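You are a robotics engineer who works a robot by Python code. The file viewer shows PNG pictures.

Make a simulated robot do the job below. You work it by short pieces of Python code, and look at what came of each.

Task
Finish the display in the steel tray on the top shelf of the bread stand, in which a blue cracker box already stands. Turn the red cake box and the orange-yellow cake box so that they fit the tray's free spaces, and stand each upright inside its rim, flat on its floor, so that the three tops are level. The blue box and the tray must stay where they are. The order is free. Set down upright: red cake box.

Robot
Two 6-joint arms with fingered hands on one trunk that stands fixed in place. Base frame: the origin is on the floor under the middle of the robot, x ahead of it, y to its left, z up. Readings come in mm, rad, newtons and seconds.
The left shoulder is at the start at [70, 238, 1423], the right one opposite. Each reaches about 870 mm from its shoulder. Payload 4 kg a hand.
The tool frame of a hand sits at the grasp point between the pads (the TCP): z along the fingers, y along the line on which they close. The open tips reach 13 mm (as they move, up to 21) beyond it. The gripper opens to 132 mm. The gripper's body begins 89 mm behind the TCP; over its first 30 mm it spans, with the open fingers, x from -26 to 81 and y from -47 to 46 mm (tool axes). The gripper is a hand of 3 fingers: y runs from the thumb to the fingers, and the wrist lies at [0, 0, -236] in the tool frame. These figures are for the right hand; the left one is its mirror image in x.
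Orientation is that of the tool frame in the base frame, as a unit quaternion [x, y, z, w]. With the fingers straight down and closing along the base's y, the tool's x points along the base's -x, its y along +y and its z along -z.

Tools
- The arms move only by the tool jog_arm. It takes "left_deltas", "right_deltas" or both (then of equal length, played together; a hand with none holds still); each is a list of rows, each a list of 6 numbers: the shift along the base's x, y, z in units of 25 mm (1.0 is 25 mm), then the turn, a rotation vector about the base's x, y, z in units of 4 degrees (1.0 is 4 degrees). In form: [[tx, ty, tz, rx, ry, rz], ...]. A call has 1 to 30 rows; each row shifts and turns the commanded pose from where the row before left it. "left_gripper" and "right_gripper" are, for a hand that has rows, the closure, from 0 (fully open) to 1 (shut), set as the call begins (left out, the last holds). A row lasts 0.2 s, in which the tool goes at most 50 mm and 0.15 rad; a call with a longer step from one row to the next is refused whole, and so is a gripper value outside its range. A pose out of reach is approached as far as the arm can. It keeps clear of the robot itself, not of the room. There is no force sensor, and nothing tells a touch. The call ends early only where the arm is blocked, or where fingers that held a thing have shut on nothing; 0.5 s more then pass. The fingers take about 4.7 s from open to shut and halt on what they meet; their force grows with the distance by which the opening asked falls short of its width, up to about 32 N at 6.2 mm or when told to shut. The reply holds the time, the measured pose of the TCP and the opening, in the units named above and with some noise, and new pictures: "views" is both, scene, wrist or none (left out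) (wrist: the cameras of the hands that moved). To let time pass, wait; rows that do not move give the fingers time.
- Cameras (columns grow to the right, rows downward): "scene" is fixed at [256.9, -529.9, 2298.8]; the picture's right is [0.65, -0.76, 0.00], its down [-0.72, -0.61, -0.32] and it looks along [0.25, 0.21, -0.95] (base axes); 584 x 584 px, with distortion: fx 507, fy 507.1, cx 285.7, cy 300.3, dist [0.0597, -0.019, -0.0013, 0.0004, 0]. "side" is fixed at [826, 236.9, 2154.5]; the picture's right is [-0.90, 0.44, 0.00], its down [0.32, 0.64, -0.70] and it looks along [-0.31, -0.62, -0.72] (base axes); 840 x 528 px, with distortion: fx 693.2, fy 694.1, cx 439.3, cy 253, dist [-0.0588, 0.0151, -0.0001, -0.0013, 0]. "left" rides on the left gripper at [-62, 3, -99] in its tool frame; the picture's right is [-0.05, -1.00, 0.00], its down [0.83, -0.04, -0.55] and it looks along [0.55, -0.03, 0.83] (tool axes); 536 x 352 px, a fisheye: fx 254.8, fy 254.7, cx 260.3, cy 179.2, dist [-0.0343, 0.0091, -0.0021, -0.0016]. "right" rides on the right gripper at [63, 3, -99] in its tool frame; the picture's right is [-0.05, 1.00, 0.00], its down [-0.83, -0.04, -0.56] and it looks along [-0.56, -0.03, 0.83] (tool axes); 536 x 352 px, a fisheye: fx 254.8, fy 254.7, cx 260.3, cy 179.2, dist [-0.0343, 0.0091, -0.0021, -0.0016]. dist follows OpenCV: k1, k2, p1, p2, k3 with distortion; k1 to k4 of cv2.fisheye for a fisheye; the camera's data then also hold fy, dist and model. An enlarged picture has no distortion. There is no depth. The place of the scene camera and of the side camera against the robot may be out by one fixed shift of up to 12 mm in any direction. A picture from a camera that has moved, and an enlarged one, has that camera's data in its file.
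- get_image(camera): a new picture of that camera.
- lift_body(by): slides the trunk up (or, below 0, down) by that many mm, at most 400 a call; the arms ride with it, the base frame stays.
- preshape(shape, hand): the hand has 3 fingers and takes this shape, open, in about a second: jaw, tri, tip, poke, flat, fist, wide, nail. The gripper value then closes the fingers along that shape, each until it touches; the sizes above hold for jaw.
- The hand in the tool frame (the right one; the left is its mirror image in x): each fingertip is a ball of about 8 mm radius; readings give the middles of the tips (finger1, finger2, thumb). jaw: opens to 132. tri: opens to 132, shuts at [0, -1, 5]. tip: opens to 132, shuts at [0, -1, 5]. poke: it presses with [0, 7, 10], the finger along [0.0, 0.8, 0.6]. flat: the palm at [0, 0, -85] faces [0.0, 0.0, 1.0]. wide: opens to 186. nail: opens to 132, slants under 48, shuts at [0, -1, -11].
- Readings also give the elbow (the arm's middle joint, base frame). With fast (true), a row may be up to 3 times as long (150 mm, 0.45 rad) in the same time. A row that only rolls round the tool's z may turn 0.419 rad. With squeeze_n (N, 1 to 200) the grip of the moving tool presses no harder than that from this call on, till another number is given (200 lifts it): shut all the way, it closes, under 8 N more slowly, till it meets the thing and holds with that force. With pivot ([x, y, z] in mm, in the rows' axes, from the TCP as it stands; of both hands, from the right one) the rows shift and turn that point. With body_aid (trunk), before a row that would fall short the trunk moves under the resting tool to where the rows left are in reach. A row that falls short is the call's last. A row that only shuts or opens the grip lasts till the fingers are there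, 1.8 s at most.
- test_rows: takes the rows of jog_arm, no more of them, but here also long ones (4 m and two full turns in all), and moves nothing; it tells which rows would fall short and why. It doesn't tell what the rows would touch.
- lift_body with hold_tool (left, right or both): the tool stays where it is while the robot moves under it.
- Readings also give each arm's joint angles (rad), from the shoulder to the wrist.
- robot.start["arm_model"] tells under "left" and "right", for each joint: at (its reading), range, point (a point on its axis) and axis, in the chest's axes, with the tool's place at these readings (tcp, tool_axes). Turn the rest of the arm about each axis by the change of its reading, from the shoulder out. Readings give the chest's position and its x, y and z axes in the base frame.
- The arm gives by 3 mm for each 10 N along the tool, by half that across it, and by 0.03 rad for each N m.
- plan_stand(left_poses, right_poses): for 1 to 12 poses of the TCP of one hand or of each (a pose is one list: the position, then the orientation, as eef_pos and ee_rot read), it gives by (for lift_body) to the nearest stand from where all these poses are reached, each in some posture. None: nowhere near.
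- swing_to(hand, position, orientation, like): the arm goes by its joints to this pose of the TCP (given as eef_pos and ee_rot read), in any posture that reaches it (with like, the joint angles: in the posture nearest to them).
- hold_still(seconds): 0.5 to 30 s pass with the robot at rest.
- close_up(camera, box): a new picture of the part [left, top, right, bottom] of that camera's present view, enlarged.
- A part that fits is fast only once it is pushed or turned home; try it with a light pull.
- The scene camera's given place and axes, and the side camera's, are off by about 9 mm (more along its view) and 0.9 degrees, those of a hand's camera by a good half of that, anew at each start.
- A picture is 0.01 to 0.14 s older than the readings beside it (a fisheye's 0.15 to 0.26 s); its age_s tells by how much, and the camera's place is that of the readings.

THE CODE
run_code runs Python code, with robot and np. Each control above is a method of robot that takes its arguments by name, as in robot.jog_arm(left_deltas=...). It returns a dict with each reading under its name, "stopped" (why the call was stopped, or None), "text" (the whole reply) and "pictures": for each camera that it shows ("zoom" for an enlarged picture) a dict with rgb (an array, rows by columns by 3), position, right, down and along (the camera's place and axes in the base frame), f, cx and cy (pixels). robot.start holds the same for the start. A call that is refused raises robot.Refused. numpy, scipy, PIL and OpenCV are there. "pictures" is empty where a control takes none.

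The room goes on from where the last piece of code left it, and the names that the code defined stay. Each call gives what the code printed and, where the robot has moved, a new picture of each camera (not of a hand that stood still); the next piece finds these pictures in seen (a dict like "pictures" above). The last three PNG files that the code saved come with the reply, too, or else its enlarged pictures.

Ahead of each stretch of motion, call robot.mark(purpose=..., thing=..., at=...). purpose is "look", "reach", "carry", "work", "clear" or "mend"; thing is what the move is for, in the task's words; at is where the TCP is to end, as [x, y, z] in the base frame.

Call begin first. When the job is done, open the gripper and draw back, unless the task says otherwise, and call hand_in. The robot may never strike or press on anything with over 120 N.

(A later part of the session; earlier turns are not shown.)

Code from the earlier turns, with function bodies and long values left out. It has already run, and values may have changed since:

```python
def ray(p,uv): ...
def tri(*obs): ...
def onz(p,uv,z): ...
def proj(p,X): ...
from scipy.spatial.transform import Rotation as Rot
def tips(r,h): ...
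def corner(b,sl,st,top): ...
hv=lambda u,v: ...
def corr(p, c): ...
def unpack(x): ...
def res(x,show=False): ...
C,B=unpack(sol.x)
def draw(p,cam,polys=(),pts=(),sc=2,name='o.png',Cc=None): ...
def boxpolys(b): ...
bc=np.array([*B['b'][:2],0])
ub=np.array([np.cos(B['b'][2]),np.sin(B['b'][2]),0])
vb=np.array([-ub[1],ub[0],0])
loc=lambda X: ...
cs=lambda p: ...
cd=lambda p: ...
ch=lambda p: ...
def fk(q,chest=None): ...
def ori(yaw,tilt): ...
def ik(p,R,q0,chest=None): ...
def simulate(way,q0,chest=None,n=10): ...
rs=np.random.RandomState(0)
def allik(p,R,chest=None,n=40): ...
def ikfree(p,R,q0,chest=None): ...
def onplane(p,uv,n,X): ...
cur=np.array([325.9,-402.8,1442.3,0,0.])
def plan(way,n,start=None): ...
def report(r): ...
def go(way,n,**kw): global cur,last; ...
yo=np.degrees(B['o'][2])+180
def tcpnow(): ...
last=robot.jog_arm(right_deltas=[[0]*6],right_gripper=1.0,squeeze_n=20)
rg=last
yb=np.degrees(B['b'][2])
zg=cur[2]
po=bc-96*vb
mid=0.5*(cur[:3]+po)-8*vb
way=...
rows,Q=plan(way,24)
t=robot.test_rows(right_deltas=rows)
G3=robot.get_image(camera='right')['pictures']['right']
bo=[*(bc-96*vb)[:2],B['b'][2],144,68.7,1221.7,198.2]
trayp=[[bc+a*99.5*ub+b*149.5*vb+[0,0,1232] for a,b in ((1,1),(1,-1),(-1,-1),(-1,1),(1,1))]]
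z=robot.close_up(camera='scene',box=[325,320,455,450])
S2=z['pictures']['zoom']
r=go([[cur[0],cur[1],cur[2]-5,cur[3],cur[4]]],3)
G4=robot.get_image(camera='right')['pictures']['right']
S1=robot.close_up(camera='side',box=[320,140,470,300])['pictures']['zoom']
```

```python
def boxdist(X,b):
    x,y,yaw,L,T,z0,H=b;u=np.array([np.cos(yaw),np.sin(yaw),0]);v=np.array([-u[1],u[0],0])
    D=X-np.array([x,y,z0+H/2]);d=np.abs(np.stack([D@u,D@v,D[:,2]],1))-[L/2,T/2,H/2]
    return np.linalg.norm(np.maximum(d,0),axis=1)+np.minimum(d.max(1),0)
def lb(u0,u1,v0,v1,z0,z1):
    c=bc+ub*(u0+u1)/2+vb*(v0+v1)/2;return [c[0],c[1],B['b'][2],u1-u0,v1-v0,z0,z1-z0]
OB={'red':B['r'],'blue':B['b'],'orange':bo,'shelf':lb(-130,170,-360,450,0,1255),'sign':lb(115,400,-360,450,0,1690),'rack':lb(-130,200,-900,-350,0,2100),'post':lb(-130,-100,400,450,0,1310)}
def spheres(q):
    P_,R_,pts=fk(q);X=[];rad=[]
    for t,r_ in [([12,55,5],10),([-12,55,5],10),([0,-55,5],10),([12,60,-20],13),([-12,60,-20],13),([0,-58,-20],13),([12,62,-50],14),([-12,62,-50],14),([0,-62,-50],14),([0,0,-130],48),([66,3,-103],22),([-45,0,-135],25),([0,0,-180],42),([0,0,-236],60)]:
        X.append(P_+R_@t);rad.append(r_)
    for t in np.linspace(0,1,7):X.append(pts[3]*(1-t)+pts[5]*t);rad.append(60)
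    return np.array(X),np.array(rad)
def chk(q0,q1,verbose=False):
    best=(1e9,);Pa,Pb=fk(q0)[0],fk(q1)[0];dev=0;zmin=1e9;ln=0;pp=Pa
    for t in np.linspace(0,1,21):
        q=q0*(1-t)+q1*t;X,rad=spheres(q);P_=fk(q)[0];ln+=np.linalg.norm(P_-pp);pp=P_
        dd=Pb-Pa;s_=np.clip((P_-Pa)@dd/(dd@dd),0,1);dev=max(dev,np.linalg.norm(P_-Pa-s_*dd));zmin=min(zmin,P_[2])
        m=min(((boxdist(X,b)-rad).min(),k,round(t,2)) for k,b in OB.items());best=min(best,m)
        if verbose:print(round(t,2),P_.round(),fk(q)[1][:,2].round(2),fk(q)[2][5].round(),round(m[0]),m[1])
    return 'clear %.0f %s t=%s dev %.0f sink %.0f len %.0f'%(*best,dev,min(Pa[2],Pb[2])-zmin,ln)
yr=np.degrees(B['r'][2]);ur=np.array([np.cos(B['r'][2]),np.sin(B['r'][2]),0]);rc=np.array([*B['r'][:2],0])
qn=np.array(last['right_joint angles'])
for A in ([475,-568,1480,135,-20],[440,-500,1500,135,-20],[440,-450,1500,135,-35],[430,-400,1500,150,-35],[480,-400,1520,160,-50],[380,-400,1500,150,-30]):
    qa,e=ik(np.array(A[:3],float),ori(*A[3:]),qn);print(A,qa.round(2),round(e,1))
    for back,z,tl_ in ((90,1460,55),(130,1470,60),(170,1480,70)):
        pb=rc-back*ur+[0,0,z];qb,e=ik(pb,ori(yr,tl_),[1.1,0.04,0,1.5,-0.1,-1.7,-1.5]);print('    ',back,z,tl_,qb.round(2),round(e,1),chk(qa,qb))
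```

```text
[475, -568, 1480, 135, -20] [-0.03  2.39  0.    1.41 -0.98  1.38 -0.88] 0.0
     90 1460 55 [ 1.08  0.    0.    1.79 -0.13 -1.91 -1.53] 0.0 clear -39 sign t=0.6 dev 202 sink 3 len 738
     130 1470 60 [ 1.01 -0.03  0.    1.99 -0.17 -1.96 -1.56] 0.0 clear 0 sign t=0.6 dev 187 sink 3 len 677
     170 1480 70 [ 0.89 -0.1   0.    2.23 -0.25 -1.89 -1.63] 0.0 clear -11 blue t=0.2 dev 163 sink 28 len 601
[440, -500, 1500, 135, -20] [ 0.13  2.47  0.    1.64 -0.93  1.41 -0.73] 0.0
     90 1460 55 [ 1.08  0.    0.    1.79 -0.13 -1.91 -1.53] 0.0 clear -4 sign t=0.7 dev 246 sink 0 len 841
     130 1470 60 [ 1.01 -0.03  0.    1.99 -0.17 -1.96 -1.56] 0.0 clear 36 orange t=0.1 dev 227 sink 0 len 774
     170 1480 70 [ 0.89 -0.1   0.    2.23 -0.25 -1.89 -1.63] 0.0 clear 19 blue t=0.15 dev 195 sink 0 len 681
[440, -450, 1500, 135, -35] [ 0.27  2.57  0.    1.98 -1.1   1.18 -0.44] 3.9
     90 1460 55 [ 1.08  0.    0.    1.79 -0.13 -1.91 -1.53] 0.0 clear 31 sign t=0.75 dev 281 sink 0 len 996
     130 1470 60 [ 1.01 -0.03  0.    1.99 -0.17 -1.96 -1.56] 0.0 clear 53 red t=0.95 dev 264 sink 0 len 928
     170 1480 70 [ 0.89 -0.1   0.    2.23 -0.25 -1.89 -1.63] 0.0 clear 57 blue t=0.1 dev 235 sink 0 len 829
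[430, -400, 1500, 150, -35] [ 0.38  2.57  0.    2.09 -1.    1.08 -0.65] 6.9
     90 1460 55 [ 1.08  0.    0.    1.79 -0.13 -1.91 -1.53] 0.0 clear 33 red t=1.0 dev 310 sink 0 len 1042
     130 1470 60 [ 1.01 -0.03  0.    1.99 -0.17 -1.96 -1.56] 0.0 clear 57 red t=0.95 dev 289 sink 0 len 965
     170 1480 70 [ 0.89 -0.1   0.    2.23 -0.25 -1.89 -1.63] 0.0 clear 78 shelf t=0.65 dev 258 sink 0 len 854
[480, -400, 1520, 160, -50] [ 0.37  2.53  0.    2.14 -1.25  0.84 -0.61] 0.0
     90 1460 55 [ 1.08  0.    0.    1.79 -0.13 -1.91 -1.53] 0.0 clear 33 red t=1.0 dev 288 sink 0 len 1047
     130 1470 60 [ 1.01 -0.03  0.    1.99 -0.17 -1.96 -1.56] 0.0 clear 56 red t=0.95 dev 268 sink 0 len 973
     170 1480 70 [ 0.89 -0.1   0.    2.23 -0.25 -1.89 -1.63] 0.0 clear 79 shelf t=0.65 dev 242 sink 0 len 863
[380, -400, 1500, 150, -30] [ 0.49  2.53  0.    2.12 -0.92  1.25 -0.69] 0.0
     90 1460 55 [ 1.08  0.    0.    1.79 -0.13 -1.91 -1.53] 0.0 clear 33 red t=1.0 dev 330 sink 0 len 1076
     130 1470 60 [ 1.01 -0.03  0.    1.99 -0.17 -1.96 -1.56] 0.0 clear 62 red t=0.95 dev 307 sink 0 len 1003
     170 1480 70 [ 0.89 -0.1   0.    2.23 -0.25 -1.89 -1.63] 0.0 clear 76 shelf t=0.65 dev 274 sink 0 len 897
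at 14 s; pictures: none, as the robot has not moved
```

```python
import time
def chkn(q0,q1,n=13):
    best=1e9;Pa,Pb=fk(q0)[0],fk(q1)[0];dev=0;zmin=1e9;ln=0;pp=Pa
    for t in np.linspace(0,1,n):
        q=q0*(1-t)+q1*t;X,rad=spheres(q);P_=fk(q)[0];ln+=np.linalg.norm(P_-pp);pp=P_
        dd=Pb-Pa;s_=np.clip((P_-Pa)@dd/(dd@dd),0,1);dev=max(dev,np.linalg.norm(P_-Pa-s_*dd));zmin=min(zmin,P_[2])
        best=min(best,min((boxdist(X,b)-rad).min() for k,b in OB.items()))
    return best,dev,min(Pa[2],Pb[2])-zmin,ln
As=[];Bs=[]
for u_ in (-40,-90,-140):
  for z in (1510,1560):
    for yw in (135,160):
      for tl_ in (-35,-55,-70):
        p=bc+u_*ub-80*vb+[0,0,z];qa,e=ik(p,ori(yw,tl_),[0.2,2.3,0,1.8,-1.3,1.0,-0.6])
        if e<0.5 and 1.9<qa[1]<2.5 and qa[5]>0.4:As.append(([*p,yw,tl_],qa))
for back in (110,170):
  for z in (1480,1540,1600):
    for tl_ in (65,80,95):
        p=rc-back*ur+[0,0,z];qb,e=ik(p,ori(yr,tl_),[1.1,0.04,0,1.5,-0.1,-1.7,-1.5])
        if e<0.5 and qb[5]>-1.93 and qb[3]<2.4:Bs.append(([*p,yr,tl_],qb))
print(len(As),len(Bs));t0=time.time();out=[]
for A,qa in As:
    for Bp,qb in Bs:
        c,dv,sk,ln=chkn(qa,qb)
        tot=ln+np.linalg.norm(np.array(A[:3])-cur[:3])+np.linalg.norm(np.array(Bp[:3])-rc-[0,0,1385])
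        out.append((tot,c,dv,sk,A,Bp,qa,qb))
print(time.time()-t0)
good=sorted([o for o in out if o[1]>45 and o[2]<185 and o[3]<35],key=lambda o:o[0])
for o in good[:20]:print(np.round(o[:4]),np.round(o[4]),np.round(o[5]),o[6].round(2),o[7].round(2))
```

```text
19 14
1.7126269340515137
[865.  52. 112.   0.] [ 444. -514. 1560.  160.  -35.] [ 594. -254. 1480.   -8.   95.] [ 0.36  2.34  0.    1.67 -1.03  1.3  -1.15] [ 0.52 -0.15  0.    2.38 -0.22 -1.22 -1.65]
[895.  59. 129.   0.] [ 444. -514. 1560.  160.  -35.] [ 654. -263. 1540.   -8.   95.] [ 0.36  2.34  0.    1.67 -1.03  1.3  -1.15] [ 0.79 -0.05  0.    2.12 -0.19 -1.25 -1.56]
[920.  51. 119.  16.] [ 479. -549. 1560.  160.  -35.] [ 594. -254. 1600.   -8.   95.] [ 0.2   2.36  0.    1.49 -0.97  1.25 -1.28] [ 0.95 -0.12  0.    2.24 -0.24 -1.52 -1.65]
[922.  50. 144.   3.] [ 479. -549. 1510.  160.  -35.] [ 654. -263. 1600.   -8.   95.] [ 0.28  2.2   0.    1.64 -1.17  1.24 -1.15] [ 0.98 -0.04  0.    2.04 -0.18 -1.36 -1.57]
[924.  55. 147.   0.] [ 409. -479. 1560.  160.  -35.] [ 654. -263. 1480.   -8.   95.] [ 0.5   2.34  0.    1.82 -1.03  1.36 -1.05] [ 0.6  -0.05  0.    2.16 -0.19 -1.11 -1.54]
[933.  56. 160.   0.] [ 444. -514. 1560.  160.  -35.] [ 654. -263. 1480.   -8.   80.] [ 0.36  2.34  0.    1.67 -1.03  1.3  -1.15] [ 0.8  -0.04  0.    2.11 -0.18 -1.51 -1.56]
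[936.  76. 129.   0.] [ 444. -514. 1560.  160.  -35.] [ 594. -254. 1540.   -8.   95.] [ 0.36  2.34  0.    1.67 -1.03  1.3  -1.15] [ 0.74 -0.14  0.    2.33 -0.23 -1.39 -1.65]
[939.  55. 173.   0.] [ 479. -549. 1560.  160.  -55.] [ 654. -263. 1480.   -8.   95.] [ 0.61  1.93  0.    1.85 -1.6   1.26 -0.98] [ 0.6  -0.05  0.    2.16 -0.19 -1.11 -1.54]
[942.  51. 145.   0.] [ 479. -549. 1560.  160.  -35.] [ 594. -254. 1540.   -8.   80.] [ 0.2   2.36  0.    1.49 -0.97  1.25 -1.28] [ 0.96 -0.11  0.    2.23 -0.25 -1.78 -1.65]
[945.  51. 178.   0.] [ 479. -549. 1510.  160.  -35.] [ 654. -263. 1540.   -8.   80.] [ 0.28  2.2   0.    1.64 -1.17  1.24 -1.15] [ 0.99 -0.04  0.    2.03 -0.18 -1.62 -1.57]
[960.  49. 166.   7.] [ 444. -514. 1510.  160.  -35.] [ 654. -263. 1540.   -8.   95.] [ 0.45  2.13  0.    1.82 -1.25  1.36 -1.02] [ 0.79 -0.05  0.    2.12 -0.19 -1.25 -1.56]
[966.  47. 144.   7.] [ 479. -549. 1510.  160.  -35.] [ 594. -254. 1600.   -8.   95.] [ 0.28  2.2   0.    1.64 -1.17  1.24 -1.15] [ 0.95 -0.12  0.    2.24 -0.24 -1.52 -1.65]
[970.  82. 147.   0.] [ 409. -479. 1560.  160.  -35.] [ 594. -254. 1480.   -8.   95.] [ 0.5   2.34  0.    1.82 -1.03  1.36 -1.05] [ 0.52 -0.15  0.    2.38 -0.22 -1.22 -1.65]
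[975.  54. 163.   0.] [ 409. -479. 1510.  135.  -35.] [ 654. -263. 1480.   -8.   95.] [ 0.39  2.42  0.    1.98 -1.19  1.34 -0.47] [ 0.6  -0.05  0.    2.16 -0.19 -1.11 -1.54]
[977.  71. 162.   0.] [ 444. -514. 1560.  160.  -35.] [ 594. -254. 1480.   -8.   80.] [ 0.36  2.34  0.    1.67 -1.03  1.3  -1.15] [ 0.74 -0.13  0.    2.32 -0.25 -1.65 -1.65]
[991.  67. 151.   4.] [ 444. -514. 1560.  160.  -35.] [ 654. -263. 1600.   -8.   95.] [ 0.36  2.34  0.    1.67 -1.03  1.3  -1.15] [ 0.98 -0.04  0.    2.04 -0.18 -1.36 -1.57]
[993.  51. 179.   3.] [ 479. -549. 1510.  160.  -35.] [ 594. -254. 1540.   -8.   80.] [ 0.28  2.2   0.    1.64 -1.17  1.24 -1.15] [ 0.96 -0.11  0.    2.23 -0.25 -1.78 -1.65]
[1006.   50.  137.   20.] [ 479. -549. 1560.  135.  -55.] [ 654. -263. 1540.   -8.   95.] [ 0.3   2.37  0.    1.88 -1.59  1.16 -0.41] [ 0.79 -0.05  0.    2.12 -0.19 -1.25 -1.56]
[1007.   80.  163.    0.] [ 409. -479. 1560.  160.  -35.] [ 654. -263. 1540.   -8.   95.] [ 0.5   2.34  0.    1.82 -1.03  1.36 -1.05] [ 0.79 -0.05  0.    2.12 -0.19 -1.25 -1.56]
[1012.   49.  158.    0.] [ 444. -514. 1560.  135.  -55.] [ 654. -263. 1480.   -8.   95.] [ 0.42  2.4   0.    2.03 -1.55  1.22 -0.34] [ 0.6  -0.05  0.    2.16 -0.19 -1.11 -1.54]
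at 14 s; pictures: none, as the robot has not moved
```

```python
A=[430,-500,1560,160,-35];Bp=[*(rc-150*ur)[:2],1500,yr,88]
qa,e=ik(np.array(A[:3],float),ori(*A[3:]),qn);qb,e2=ik(np.array(Bp[:3]),ori(*Bp[3:]),[0.8,-0.1,0,2.2,-0.2,-1.4,-1.6]);print(qa,qb,e,e2,chk(qa,qb))
zo=ori(*cur[3:]).apply([0,0,1])
way=[[*(cur[:3]-45*zo),cur[3],cur[4]],A]
rows,Q=plan(way,12);t=robot.test_rows(right_deltas=rows);print(t['text'])
for w in Q[:7]:print(loc(w[:3]),w[3:])
robot.mark(purpose='clear',thing='orange-yellow cake box',at=A[:3])
last=robot.jog_arm(right_deltas=[[0]*6],right_gripper=0.37);report(last)
if last['right_width']>76 and t['text'].startswith('every row'):
    r=go(way,12)
S2=robot.close_up(camera='side',box=[320,140,470,300])['pictures']['zoom']
draw(S2,'side',boxpolys(bo)+boxpolys(B['b'])+trayp,sc=2,name='o2.png')
```

```text
[ 0.42   2.333  0.     1.732 -1.037  1.328 -1.109] [ 0.712 -0.104  0.     2.276 -0.22  -1.441 -1.615] 1.3222996256731496e-13 2.455597190255817e-13 clear 81 orange t=0.5 dev 156 sink 0 len 587
every row is in reach
right fingertips at the last pose, as now bent (base frame): [[428.0, -540.0, 1562.0], [409.0, -533.0, 1549.0], [445.0, -461.0, 1556.0]]
[   0.    -96.   1402.75] [134.925 -20.   ]
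[  -1.477  -96.167 1408.411] [134.925 -20.   ]
[  -4.482  -96.298 1418.208] [134.925 -20.   ]
[  -9.334  -96.235 1431.291] [134.925 -20.   ]
[ -16.237  -95.961 1446.8  ] [134.932 -20.004]
[ -25.436  -95.218 1463.908] [135.741 -20.489]
[ -36.969  -93.758 1481.807] [137.926 -21.795]
t 15.0 stopped None pos [494.0, -588.5, 1403.4] err [-2.38   0.518  0.65 ] rot err deg [-0.006  0.037 -0.196] 
width 81.2 tips [[12.8, 48.6, 4.9], [-11.7, 48.2, 5.1], [0.2, -50.8, 4.3]] 
q [-0.096, 2.255, 0.0, 1.487, -1.124, 1.265, -0.803] chest [3.3, -1.2, 1424.0]
t 18.0 stopped None pos [427.4, -499.0, 1559.2] err [-2.6  1.  -0.8] rot err deg [-0.083 -0.089  0.289] 
width 82.8 tips [[12.8, 48.6, 4.9], [-11.7, 48.2, 5.1], [0.2, -50.8, 4.3]] 
q [0.445, 2.327, 0.0, 1.749, -1.042, 1.34, -1.103] chest [3.4, -1.1, 1423.2]
at 18 s; pictures: scene, right, side, o2.png
```

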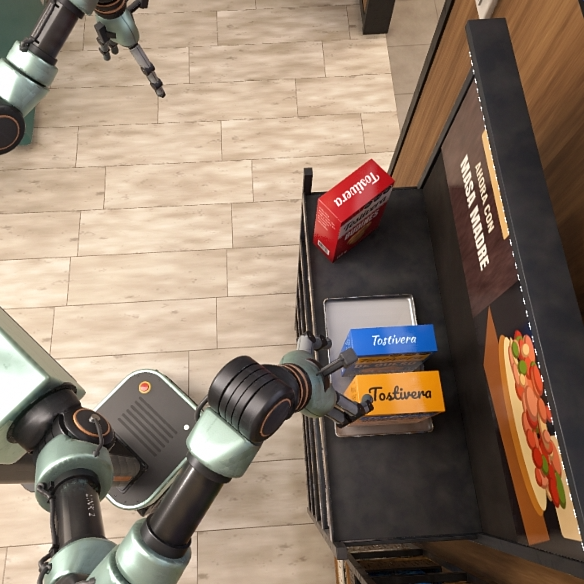

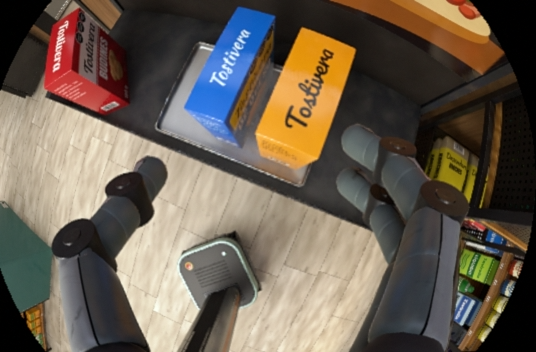

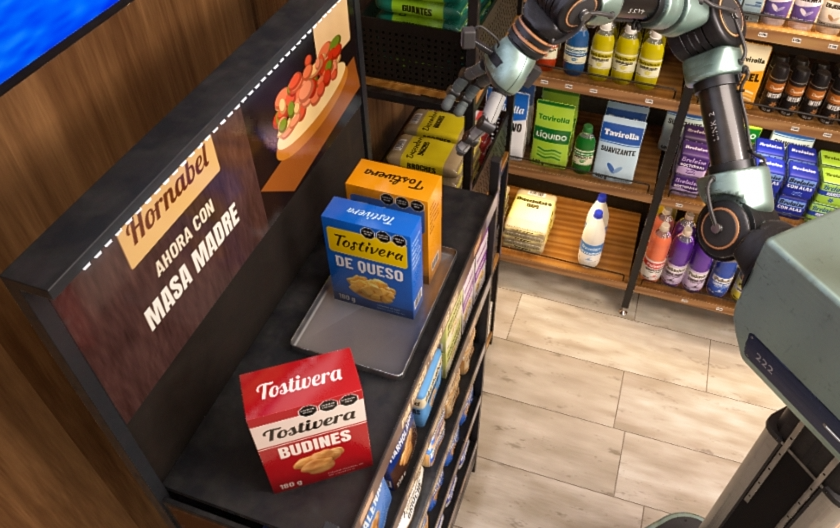

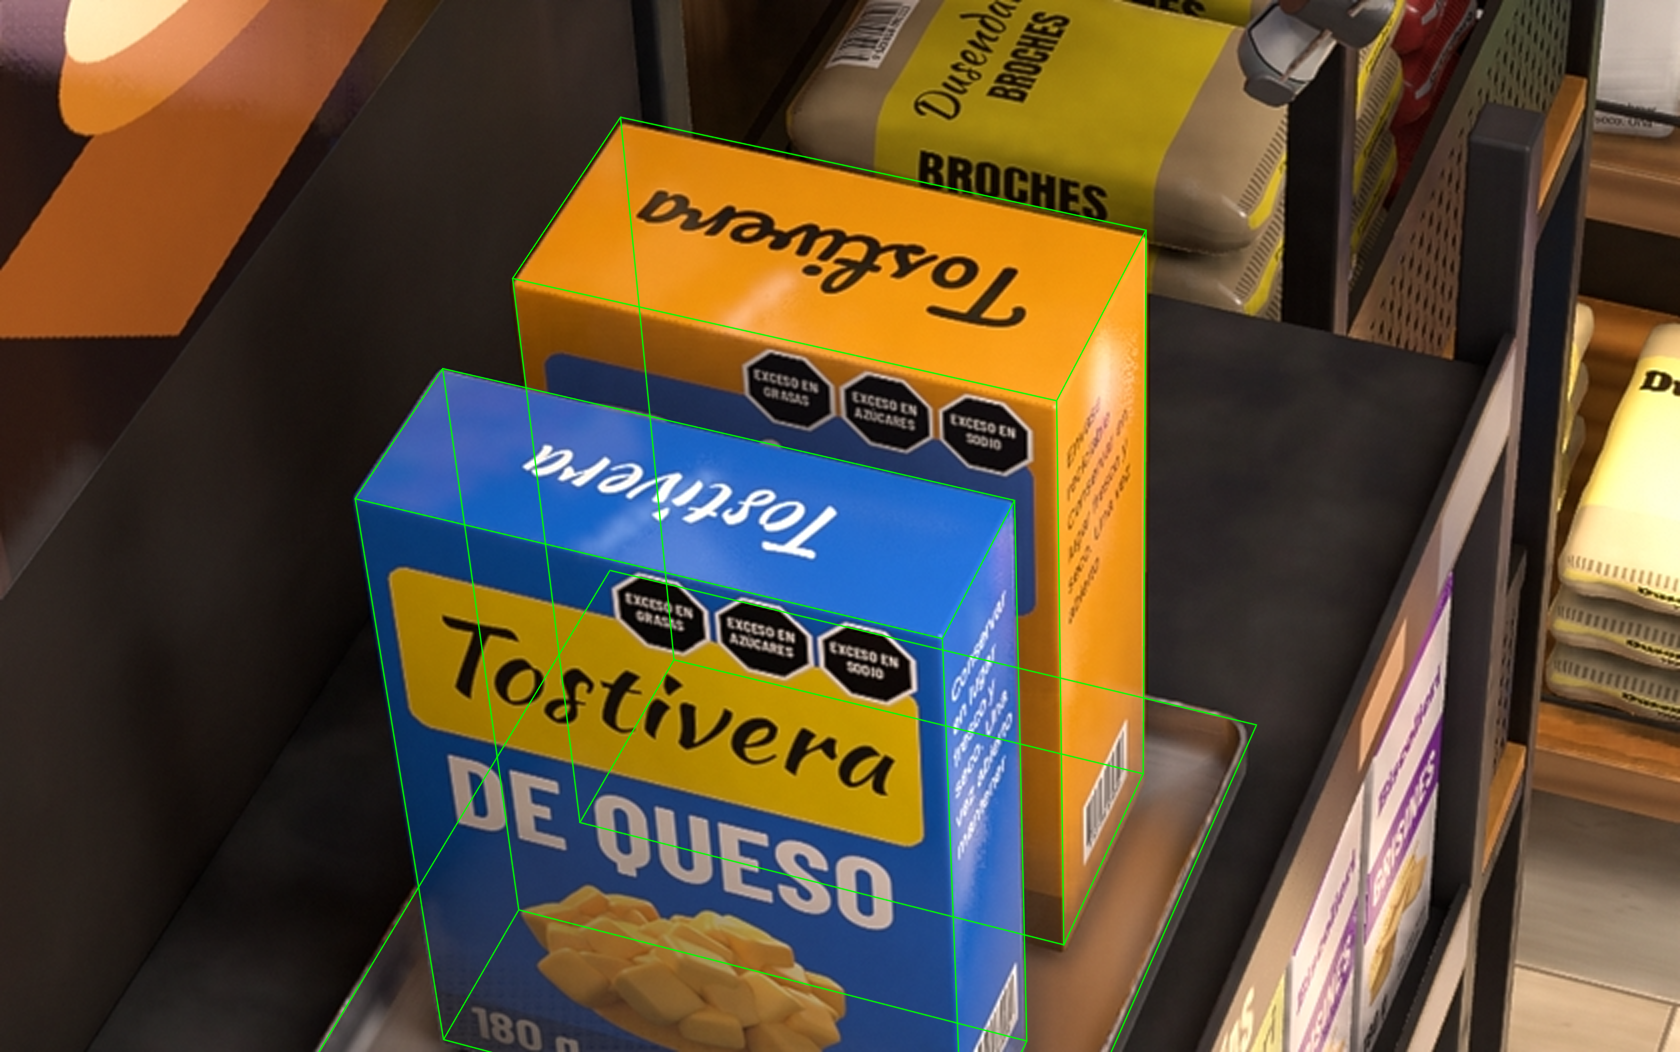

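```python
print(chk(np.array(last['right_joint angles']),qb))
TL=55
gr=rc-(B['r'][3]/2-50)*ur+[0,0,B['r'][5]+B['r'][6]-28];print(gr)
robot.mark(purpose='reach',thing='red cake box',at=gr.tolist())
try:
    last=robot.swing_to(hand='right',position=[float(x) for x in Bp[:3]],orientation=ori(*Bp[3:]).as_quat().tolist(),like=qb.tolist())
    cur=np.array(Bp,float);report(last)
except robot.Refused as e: print('refused',e)
```

```text
clear 84 shelf t=0.6 dev 160 sink 0 len 599
[ 740.887 -276.258 1387.529]
refused it found no way there; nothing moved
at 18 s; pictures: scene, side
```

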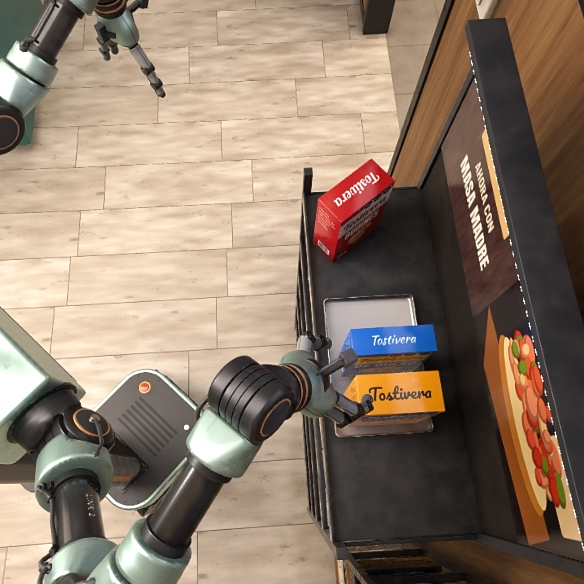

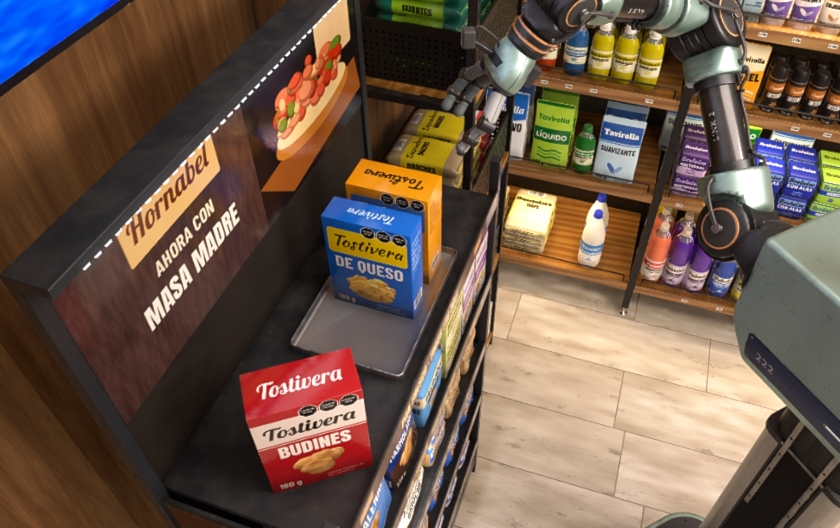

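```python
qa=np.array(last['right_joint angles'])
print(chk(qa,qb,True))
def tdev(q0,q1):
    Pa,Pb=fk(q0)[0],fk(q1)[0]
    return max(np.linalg.norm(fk(q0*(1-t)+q1*t)[0]-(Pa*(1-t)+Pb*t)) for t in np.linspace(0,1,21))
print(tdev(qa,qb))
print(robot.plan_stand(right_poses=[[*map(float,Bp[:3]),*ori(*Bp[3:]).as_quat().tolist()]])['text'])
out=[]
for x in (600,640,680,720):
 for y in (-270,-310,-350):
  for z in (1480,1520,1560,1600):
    for tl_ in (70,80,90,100):
        W=[x,y,z,yr,tl_];q,e=ik(np.array(W[:3],float),ori(yr,tl_),[0.8,0.04,0,2.0,-0.1,-1.4,-1.5])
        if e<0.5 and q[5]>-1.93 and q[3]<2.35:
            c,dv,sk,ln=chkn(qa,q);out.append((ln+np.linalg.norm(np.array(W[:3])-gr),c,dv,tdev(qa,q),sk,W,q))
good=sorted([o for o in out if o[1]>50 and o[2]<190 and o[4]<35],key=lambda o:o[3])
for o in good[:25]:print(np.round(o[:5]),np.round(o[5]),o[6].round(2))
```

```text
0.0 [ 424. -497. 1561.] [ 0.54 -0.2  -0.82] [ 296. -451. 1754.] 123 orange
0.05 [ 460. -469. 1549.] [ 0.65 -0.01 -0.76] [ 305. -467. 1728.] 100 orange
0.1 [ 490. -438. 1547.] [ 0.74  0.17 -0.65] [ 315. -479. 1701.] 89 blue
0.15 [ 513. -407. 1553.] [ 0.79  0.33 -0.51] [ 326. -486. 1674.] 87 blue
0.2 [ 530. -379. 1567.] [ 0.82  0.46 -0.34] [ 337. -489. 1648.] 100 blue
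0.25 [ 542. -356. 1586.] [ 0.82  0.55 -0.15] [ 349. -487. 1622.] 96 rack
0.3 [ 549. -340. 1609.] [0.8  0.6  0.04] [ 360. -482. 1598.] 91 rack
0.35 [ 552. -332. 1632.] [0.77 0.6  0.24] [ 371. -473. 1576.] 90 rack
0.4 [ 553. -331. 1654.] [0.73 0.55 0.41] [ 380. -460. 1556.] 90 rack
0.45 [ 553. -337. 1671.] [0.69 0.46 0.56] [ 389. -445. 1539.] 90 orange
0.5 [ 553. -348. 1682.] [0.66 0.34 0.67] [ 397. -428. 1524.] 85 orange
0.55 [ 556. -362. 1686.] [0.64 0.2  0.74] [ 403. -408. 1512.] 86 orange
0.6 [ 560. -376. 1682.] [0.64 0.05 0.76] [ 408. -387. 1502.] 84 shelf
0.65 [ 567. -387. 1671.] [ 0.66 -0.09  0.75] [ 411. -366. 1495.] 86 shelf
0.7 [ 576. -394. 1653.] [ 0.69 -0.21  0.69] [ 412. -343. 1491.] 93 shelf
0.75 [ 587. -393. 1629.] [ 0.74 -0.3   0.6 ] [ 412. -321. 1489.] 90 blue
0.8 [ 598. -384. 1603.] [ 0.8  -0.36  0.48] [ 409. -299. 1489.] 85 blue
0.85 [ 608. -365. 1574.] [ 0.86 -0.37  0.35] [ 404. -278. 1491.] 95 blue
0.9 [ 615. -337. 1547.] [ 0.92 -0.33  0.22] [ 398. -258. 1496.] 111 red
0.95 [ 617. -301. 1521.] [ 0.96 -0.26  0.08] [ 390. -239. 1501.] 96 red
1.0 [ 614. -257. 1500.] [ 0.99 -0.15 -0.03] [ 380. -222. 1508.] 95 red
clear 84 shelf t=0.6 dev 160 sink 0 len 599
160.99810324844327
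by: 0.0
[633.  60. 118. 122.   0.] [ 640. -270. 1480.   -8.  100.] [ 0.52 -0.01  0.    2.21 -0.18 -0.99 -1.51]
[684.  73. 127. 127.   0.] [ 640. -270. 1520.   -8.  100.] [ 0.65 -0.01  0.    2.19 -0.17 -1.1  -1.53]
[673.  55. 126. 128.   0.] [ 680. -270. 1520.   -8.  100.] [ 0.71 -0.01  0.    2.04 -0.18 -1.01 -1.51]
[633.  56. 130. 134.   0.] [ 640. -310. 1480.   -8.  100.] [ 0.52  0.25  0.    2.2  -0.07 -1.   -1.32]
[743.  79. 137. 137.  11.] [ 640. -270. 1560.   -8.  100.] [ 0.78 -0.01  0.    2.16 -0.16 -1.2  -1.54]
[677.  60. 137. 138.   0.] [ 680. -310. 1520.   -8.  100.] [ 0.7   0.19  0.    2.04 -0.06 -1.01 -1.4 ]
[712.  75. 129. 138.   0.] [ 600. -270. 1520.   -8.  100.] [ 0.6  -0.01  0.    2.34 -0.16 -1.19 -1.55]
[685.  78. 138. 140.   0.] [ 640. -310. 1520.   -8.  100.] [ 0.64  0.24  0.    2.19 -0.04 -1.1  -1.36]
[734.  62. 138. 141.   7.] [ 680. -270. 1560.   -8.  100.] [ 0.82 -0.01  0.    2.01 -0.17 -1.09 -1.52]
[767.  86. 139. 142.  14.] [ 600. -270. 1560.   -8.  100.] [ 0.74 -0.01  0.    2.3  -0.16 -1.3  -1.56]
[690.  62. 145. 146.   0.] [ 680. -350. 1520.   -8.  100.] [ 0.69  0.38  0.    2.01  0.05 -0.97 -1.3 ]
[657.  70. 134. 147.   0.] [ 600. -310. 1480.   -8.  100.] [ 0.45  0.33  0.    2.35 -0.06 -1.08 -1.25]
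[745.  82. 147. 147.   7.] [ 640. -310. 1560.   -8.  100.] [ 0.77  0.23  0.    2.15 -0.02 -1.19 -1.4 ]
[740.  68. 147. 149.   4.] [ 680. -310. 1560.   -8.  100.] [ 0.82  0.18  0.    2.01 -0.04 -1.09 -1.43]
[689.  67. 146. 149.   0.] [ 640. -350. 1520.   -8.  100.] [ 0.62  0.48  0.    2.16  0.08 -1.05 -1.2 ]
[705.  83. 141. 150.   0.] [ 600. -310. 1520.   -8.  100.] [ 0.59  0.31  0.    2.33 -0.02 -1.19 -1.3 ]
[807.  77. 149. 150.   6.] [ 640. -270. 1600.   -8.  100.] [ 0.91 -0.01  0.    2.11 -0.16 -1.28 -1.56]
[829.  78. 150. 151.   8.] [ 600. -270. 1600.   -8.  100.] [ 0.89 -0.01  0.    2.25 -0.15 -1.39 -1.58]
[706.  61. 150. 152.   0.] [ 640. -270. 1480.   -8.   90.] [ 0.65 -0.01  0.    2.21 -0.16 -1.29 -1.53]
[763.  84. 149. 154.   9.] [ 600. -310. 1560.   -8.  100.] [ 0.73  0.29  0.    2.29  0.01 -1.29 -1.35]
[649.  56. 141. 154.   0.] [ 600. -350. 1480.   -8.  100.] [ 0.4   0.66  0.    2.32  0.02 -1.01 -0.96]
[736.  80. 153. 155.   0.] [ 600. -270. 1480.   -8.   90.] [ 0.6  -0.01  0.    2.35 -0.16 -1.38 -1.55]
[752.  70. 155. 156.   2.] [ 680. -350. 1560.   -8.  100.] [ 0.81  0.36  0.    1.98  0.08 -1.05 -1.35]
[801.  67. 151. 156.   3.] [ 680. -270. 1600.   -8.  100.] [ 0.94 -0.01  0.    1.97 -0.16 -1.16 -1.54]
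[749.  82. 155. 156.   5.] [ 640. -350. 1560.   -8.  100.] [ 0.75  0.46  0.    2.13  0.12 -1.14 -1.26]
at 18 s; pictures: scene, side
```

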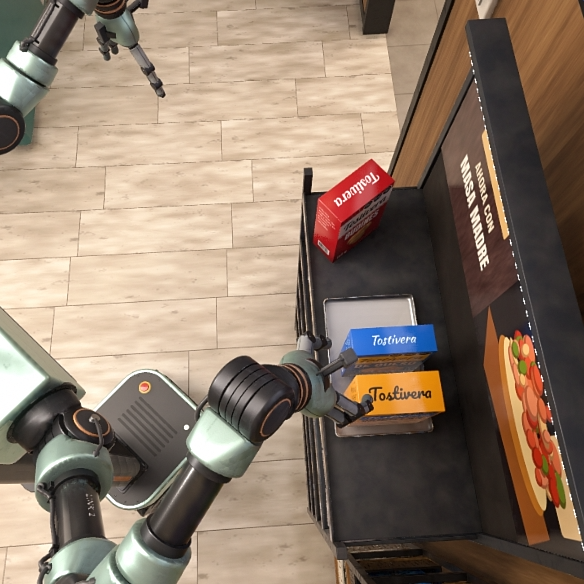

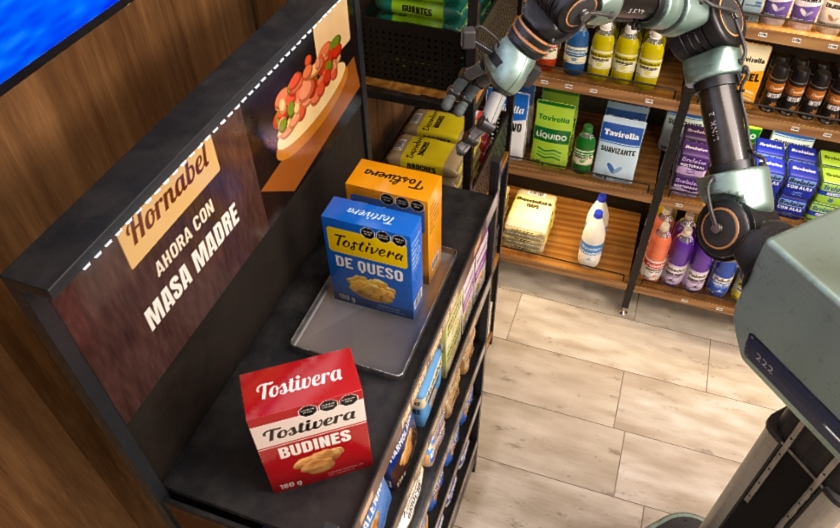

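```python
robot.mark(purpose='reach',thing='red cake box',at=gr.tolist())
for W in ([640,-300,1510,yr,95],[640,-310,1520,yr,100],[640,-350,1520,yr,100],[640,-310,1560,yr,100]):
    q,e=ik(np.array(W[:3],float),ori(*W[3:]),[0.8,0.04,0,2.0,-0.1,-1.4,-1.5]);c=chkn(qa,q,25);print(W,q,np.round(c))
    if c[0]<60 or e>0.5: continue
    try:
        last=robot.swing_to(hand='right',position=[float(x) for x in W[:3]],orientation=ori(*W[3:]).as_quat().tolist(),like=q.tolist())
        cur=np.array(W,float);report(last);break
    except robot.Refused as ex: print('refused',ex)
```

```text
[640, -300, 1510, np.float64(-8.482449047852931), 95] [ 0.675  0.177  0.     2.193 -0.052 -1.223 -1.419] [ 76. 150.   0. 552.]
refused it found no way there; nothing moved
[640, -310, 1520, np.float64(-8.482449047852931), 100] [ 0.641  0.24   0.     2.186 -0.04  -1.1   -1.364] [ 78. 138.   0. 518.]
refused it found no way there; nothing moved
[640, -350, 1520, np.float64(-8.482449047852931), 100] [ 0.616  0.482  0.     2.161  0.077 -1.049 -1.201] [ 64. 146.   0. 510.]
refused it found no way there; nothing moved
[640, -310, 1560, np.float64(-8.482449047852931), 100] [ 0.77   0.227  0.     2.154 -0.018 -1.192 -1.402] [ 81. 147.   7. 546.]
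refused it found no way there; nothing moved
at 18 s; pictures: scene, side
```

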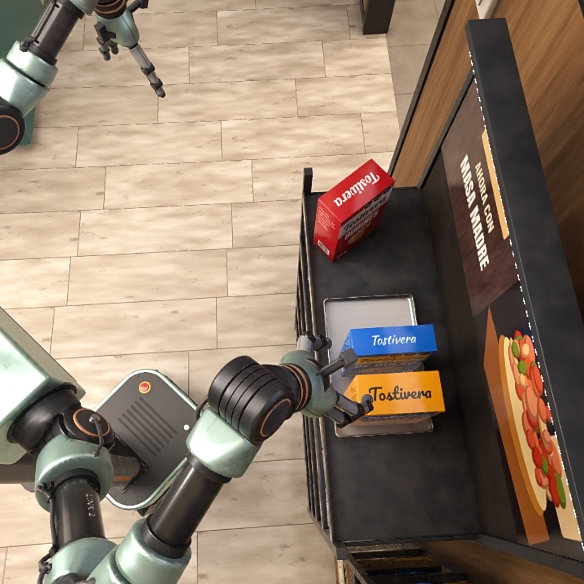

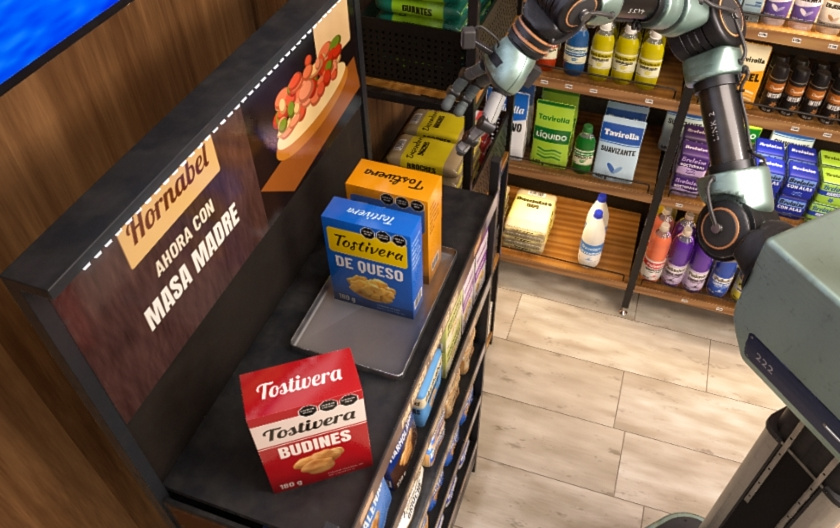

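```python
robot.mark(purpose='reach',thing='red cake box',at=gr.tolist())
for W in ([640,-270,1500,yr+180,-88],[640,-300,1510,yr+180,-95],[640,-310,1520,yr+180,-100],[640,-350,1520,yr+180,-100]):
    q,e=ik(np.array(W[:3],float),ori(*W[3:]),[0.8,0.04,0,2.0,-0.1,-1.4,1.6]);c=chkn(qa,q,25);print(W,q,np.round(c))
    if c[0]<55 or e>0.5: continue
    try:
        last=robot.swing_to(hand='right',position=[float(x) for x in W[:3]],orientation=ori(*W[3:]).as_quat().tolist(),like=q.tolist())
        cur=np.array(W,float);report(last);break
    except robot.Refused as ex: print('refused',ex)
```

```text
[640, -270, 1500, np.float64(171.51755095214708), -88] [ 0.739 -0.011  0.     2.185 -0.158 -1.389  1.597] [ 79. 163.   0. 602.]
refused it found no way there; nothing moved
[640, -300, 1510, np.float64(171.51755095214708), -95] [ 0.674  0.177  0.     2.193 -0.051 -1.223  1.723] [ 81. 150.   0. 552.]
refused it found no way there; nothing moved
[640, -310, 1520, np.float64(171.51755095214708), -100] [ 0.641  0.24   0.     2.186 -0.04  -1.1    1.778] [ 80. 138.   0. 518.]
refused it found no way there; nothing moved
[640, -350, 1520, np.float64(171.51755095214708), -100] [ 0.616  0.482  0.     2.161  0.077 -1.048  1.941] [ 67. 146.   0. 510.]
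refused it found no way there; nothing moved
at 18 s; pictures: scene, side
```

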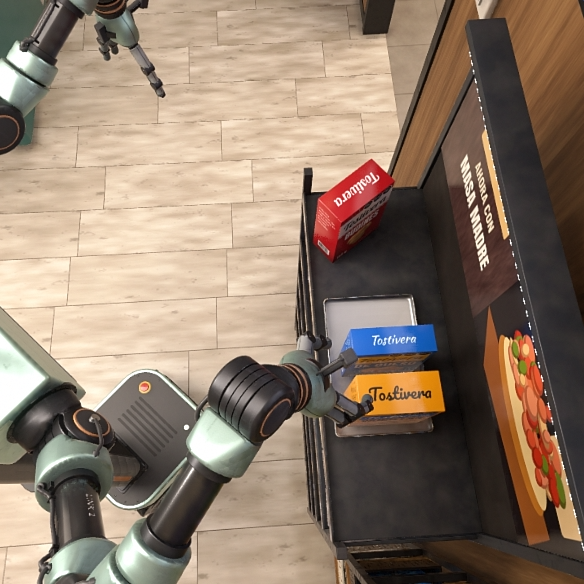

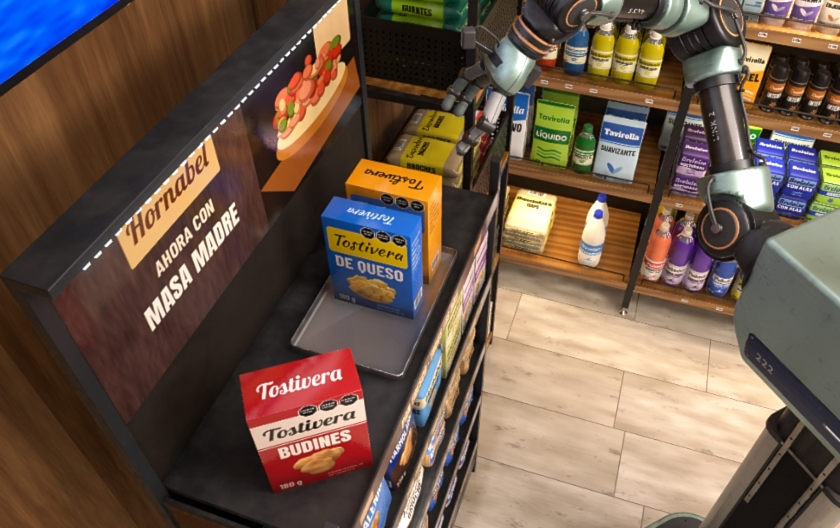

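```python
Rg_up=ori(yr+180,-55);Rg_dn=ori(yr,55)
def ev(q):
    c,dv,sk,ln=chkn(qa,q,9);P_,R_,_=fk(q)
    Rs=[Rot.from_matrix(fk(qa*(1-t)+q*t)[1]) for t in np.linspace(0,1,9)]
    rot=sum((b*a.inv()).magnitude() for a,b in zip(Rs[:-1],Rs[1:]))
    return c,dv,sk,ln,np.linalg.norm(P_-gr),np.degrees(rot),np.degrees((Rs[-1]*Rg_up.inv()).magnitude())
out=[];t0=time.time()
for i in range(2500):
    q=np.array([rs.uniform(0.2,1.0),rs.uniform(0.0,1.1),0,rs.uniform(1.6,2.3),rs.uniform(-1.6,0.8),rs.uniform(-1.3,-0.35),rs.uniform(0.5,2.6)])
    P_=fk(q)[0]
    if P_[2]<1440 or P_[2]>1680: continue
    out.append((ev(q),q))
print(len(out),time.time()-t0)
for lim in (60,80,100):
    good=sorted([o for o in out if o[0][0]>70 and o[0][1]<lim and o[0][2]<20],key=lambda o:o[0][3]+o[0][4]+2*(o[0][5]+o[0][6]))
    print(lim,len(good))
    for o in good[:6]:print(np.round(o[0]),o[1].round(2),fk(o[1])[0].round(),fk(o[1])[1][:,2].round(2))
```

```text
1211 8.364726066589355
60 1
[ 82.  58.  17. 420. 347. 339.  84.] [ 0.7   0.62  0.    2.17  0.65 -0.4   1.94] [ 549. -252. 1676.] [0.66 0.35 0.67]
80 22
[ 76.  76.   0. 392. 205. 295.  78.] [ 0.36  0.75  0.    2.26  0.32 -0.48  1.38] [ 588. -271. 1524.] [0.88 0.26 0.4 ]
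[ 81.  75.  19. 354. 277. 232. 128.] [ 0.42  1.05  0.    2.16 -0.19 -0.54  0.75] [ 590. -383. 1593.] [0.86 0.   0.51]
[ 74.  78.   0. 443. 214. 283.  94.] [ 0.4   0.42  0.    2.28  0.56 -0.57  0.53] [ 585. -212. 1519.] [0.84 0.34 0.42]
[ 77.  79.   6. 434. 222. 299.  82.] [ 0.43  0.54  0.    2.26  0.61 -0.52  0.97] [ 583. -225. 1535.] [0.82 0.36 0.43]
[ 74.  66.  13. 365. 335. 248. 118.] [ 0.75  0.39  0.    2.03 -0.51 -0.55  0.52] [ 596. -374. 1674.] [ 0.66 -0.25  0.71]
[ 85.  69.  13. 405. 313. 283.  88.] [ 0.63  0.85  0.    2.28  0.15 -0.75  1.27] [ 562. -330. 1639.] [0.86 0.04 0.5 ]
100 51
[ 72.  81.   0. 391. 191. 276.  90.] [ 0.38  0.59  0.    2.23  0.09 -0.53  0.97] [ 606. -296. 1521.] [0.89 0.11 0.44]
[ 76.  76.   0. 392. 205. 295.  78.] [ 0.36  0.75  0.    2.26  0.32 -0.48  1.38] [ 588. -271. 1524.] [0.88 0.26 0.4 ]
[ 81.  75.  19. 354. 277. 232. 128.] [ 0.42  1.05  0.    2.16 -0.19 -0.54  0.75] [ 590. -383. 1593.] [0.86 0.   0.51]
[ 74.  78.   0. 443. 214. 283.  94.] [ 0.4   0.42  0.    2.28  0.56 -0.57  0.53] [ 585. -212. 1519.] [0.84 0.34 0.42]
[ 87.  84.  19. 408. 238. 314.  71.] [ 0.43  0.98  0.    2.24  0.69 -0.42  1.68] [ 573. -262. 1556.] [0.84 0.41 0.35]
[ 77.  79.   6. 434. 222. 299.  82.] [ 0.43  0.54  0.    2.26  0.61 -0.52  0.97] [ 583. -225. 1535.] [0.82 0.36 0.43]
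at 18 s; pictures: none, as the robot has not moved
```

```python
def rows_from(poses):
    return [[*((b[0]-a[0])/25),*(np.degrees((b[1]*a[1].inv()).as_rotvec())/4)] for a,b in zip(poses[:-1],poses[1:])]
def fkp(q):
    P_,R_,_=fk(q);return P_,Rot.from_matrix(R_)
preR=gr-100*Rg_up.apply([0,0,1])
qpre,e=ik(preR,Rg_up,[1,0,0,1.8,-0.1,-1.8,1.6]);print(preR,qpre,e)
for qm in ([0.74,0,0,2.185,-0.158,-1.389,1.597],[0.4,0.6,0,2.25,0.2,-0.6,1.4],[0.62,0.48,0,2.16,0.08,-1.05,1.94]):
    qm=np.array(qm);ps=[fkp(qa*(1-t)+qm*t) for t in np.linspace(0,1,26)]+[fkp(qm*(1-t)+qpre*t) for t in np.linspace(0,1,6)[1:]]
    print(robot.test_rows(right_deltas=rows_from(ps))['text'])
```

```text
[ 659.868 -264.175 1444.887] [ 1.024 -0.005  0.     1.864 -0.135 -1.93   1.609] 1.302735439562468e-13
right hand would fall short: row 19, 20, 21, 22, 23, 24, 25, 26, 27, 28, 29, 30 (row 19: joint 4 at its end (1 is at the shoulder); short by 20.0 mm and 0.227 rad; another posture of the arm reaches the last pose; with body_aid the robot looks for a place from which the rows are in reach)
right fingertips at the last pose, as now bent (base frame): [[668.0, -317.0, 1450.0], [654.0, -315.0, 1430.0], [675.0, -217.0, 1441.0]]
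right hand would fall short: row 26, 27, 28, 29, 30 (row 26: joint 2 at its end (1 is at the shoulder); short by 43.0 mm and 0.209 rad; another posture of the arm reaches the last pose; with body_aid the robot looks for a place from which the rows are in reach)
right fingertips at the last pose, as now bent (base frame): [[668.0, -317.0, 1450.0], [654.0, -315.0, 1430.0], [675.0, -217.0, 1441.0]]
right hand would fall short: row 23, 24, 25, 26, 27, 28, 29, 30 (row 23: joint 4 at its end (1 is at the shoulder); short by 20.0 mm and 0.192 rad; another posture of the arm reaches the last pose; with body_aid the robot looks for a place from which the rows are in reach)
right fingertips at the last pose, as now bent (base frame): [[668.0, -317.0, 1450.0], [654.0, -315.0, 1430.0], [675.0, -217.0, 1441.0]]
at 18 s; pictures: scene, side
```

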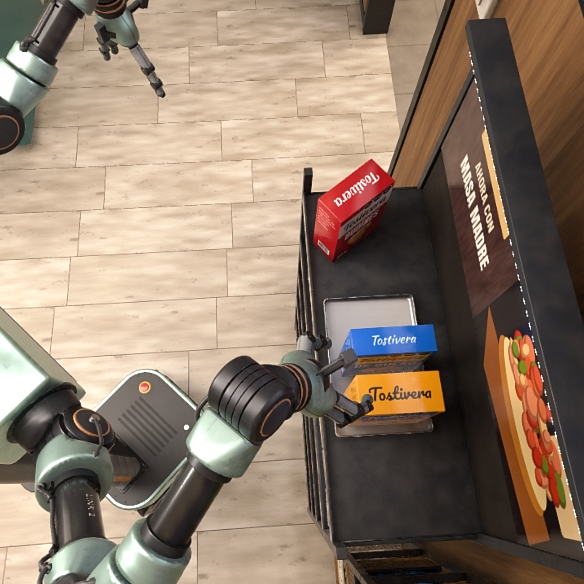

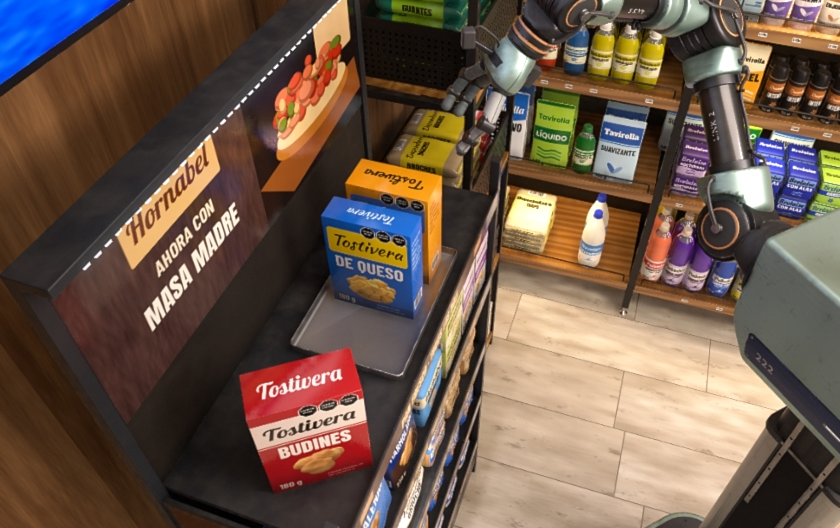

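```python
robot.mark(purpose='reach',thing='red cake box',at=gr.tolist())
def tryswing(qs,minc=65):
    global last
    for q in qs:
        q=np.array(q,float);c=chkn(np.array(last['right_joint angles']),q,25);P_,R_=fkp(q);print(q,P_.round(),np.round(c))
        if c[0]<minc: continue
        try:
            last=robot.swing_to(hand='right',position=P_.tolist(),orientation=R_.as_quat().tolist(),like=q.tolist());print(last['text']);return True
        except robot.Refused as ex: print('refused',ex)
tryswing([[0.42,0.6,0,2.26,0.2,-0.62,1.4],[0.42,0.9,0,2.24,0.2,-0.55,1.4],[0.42,1.05,0,2.16,-0.19,-0.54,0.75]])
```

```text
[ 0.42  0.6   0.    2.26  0.2  -0.62  1.4 ] [ 600. -285. 1530.] [ 71.  86.   1. 413.]
refused it found no way there; nothing moved
[ 0.42  0.9   0.    2.24  0.2  -0.55  1.4 ] [ 592. -314. 1555.] [ 78.  82.  19. 388.]
refused it found no way there; nothing moved
[ 0.42  1.05  0.    2.16 -0.19 -0.54  0.75] [ 591. -384. 1592.] [ 79.  77.  20. 358.]
refused it found no way there; nothing moved
at 18 s; pictures: scene, side
```

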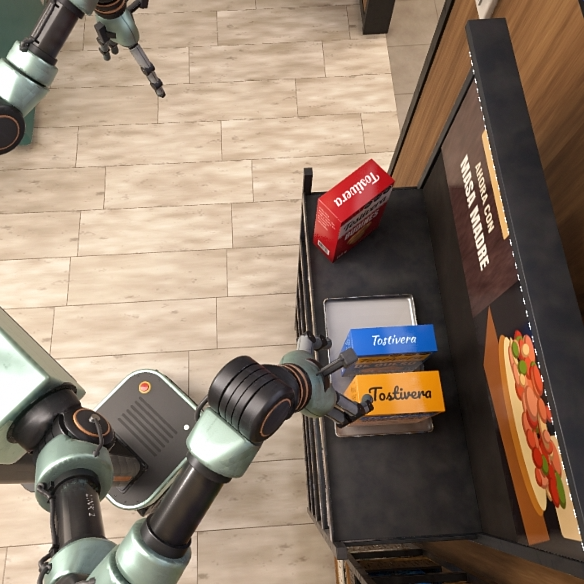

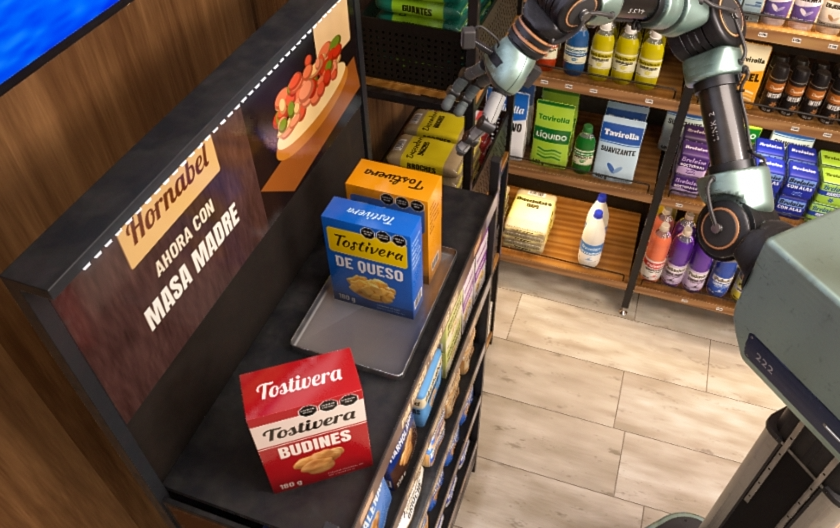

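```python
stand=lb(-135,400,-360,450,0,1700)
def endclear(q):
    X,rad=spheres(q);return (boxdist(X,stand)-rad).min()
print('start in stand bbox',endclear(qa))
out=[]
for i in range(7000):
    q=np.array([rs.uniform(0.0,1.0),rs.uniform(0.2,1.25),0,rs.uniform(1.8,2.35),rs.uniform(-0.5,2.0),rs.uniform(-1.6,-0.4),1.6])
    P_=fk(q)[0]
    if P_[2]<1250 or P_[2]>1680 or endclear(q)<10: continue
    out.append((ev(q),q,endclear(q),fk(q)[2][3][2]-P_[2]))
print(len(out))
key=lambda o:o[0][3]+o[0][4]+1*(o[0][5]+o[0][6])
for nm,f in (('far',lambda o:o[2]>90),('low',lambda o:o[3]>-30),('maxclear',lambda o:o[0][0]>112)):
    good=sorted([o for o in out if o[0][0]>70 and o[0][1]<150 and o[0][2]<25 and f(o)],key=key);print(nm,len(good))
    for o in good[:6]:print(np.round(o[0]),o[1].round(2),fk(o[1])[0].round(),fk(o[1])[1][:,2].round(2),round(o[2]),round(o[3]))
```

```text
start in stand bbox -64.09176446158523
1392
far 41
[ 72. 109.   0. 577. 271. 370.  71.] [ 0.36  0.21  0.    2.32  1.01 -0.85  1.6 ] [ 544. -109. 1471.] [0.7  0.66 0.28] 96 -331
[ 71. 103.   0. 557. 288. 377.  83.] [ 0.26  0.49  0.    2.31  1.49 -0.55  1.6 ] [ 510. -129. 1478.] [0.58 0.72 0.39] 97 -320
[ 88. 124.  15. 559. 332. 357.  77.] [ 0.64  0.54  0.    2.31  1.21 -0.81  1.6 ] [ 509. -132. 1577.] [0.61 0.72 0.32] 99 -357
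[ 86. 115.  17. 553. 338. 358.  78.] [ 0.66  0.4   0.    2.31  1.07 -0.83  1.6 ] [ 517. -129. 1593.] [0.63 0.67 0.39] 99 -385
[ 73. 103.   0. 567. 313. 378.  84.] [ 0.31  0.27  0.    2.34  1.3  -0.69  1.6 ] [ 504. -103. 1497.] [0.57 0.7  0.43] 121 -360
[ 89. 135.   0. 619. 294. 368.  70.] [ 0.62  0.25  0.    2.27  1.   -1.05  1.6 ] [ 549. -108. 1533.] [0.68 0.69 0.22] 91 -345
low 0
maxclear 0
at 18 s; pictures: none, as the robot has not moved
```

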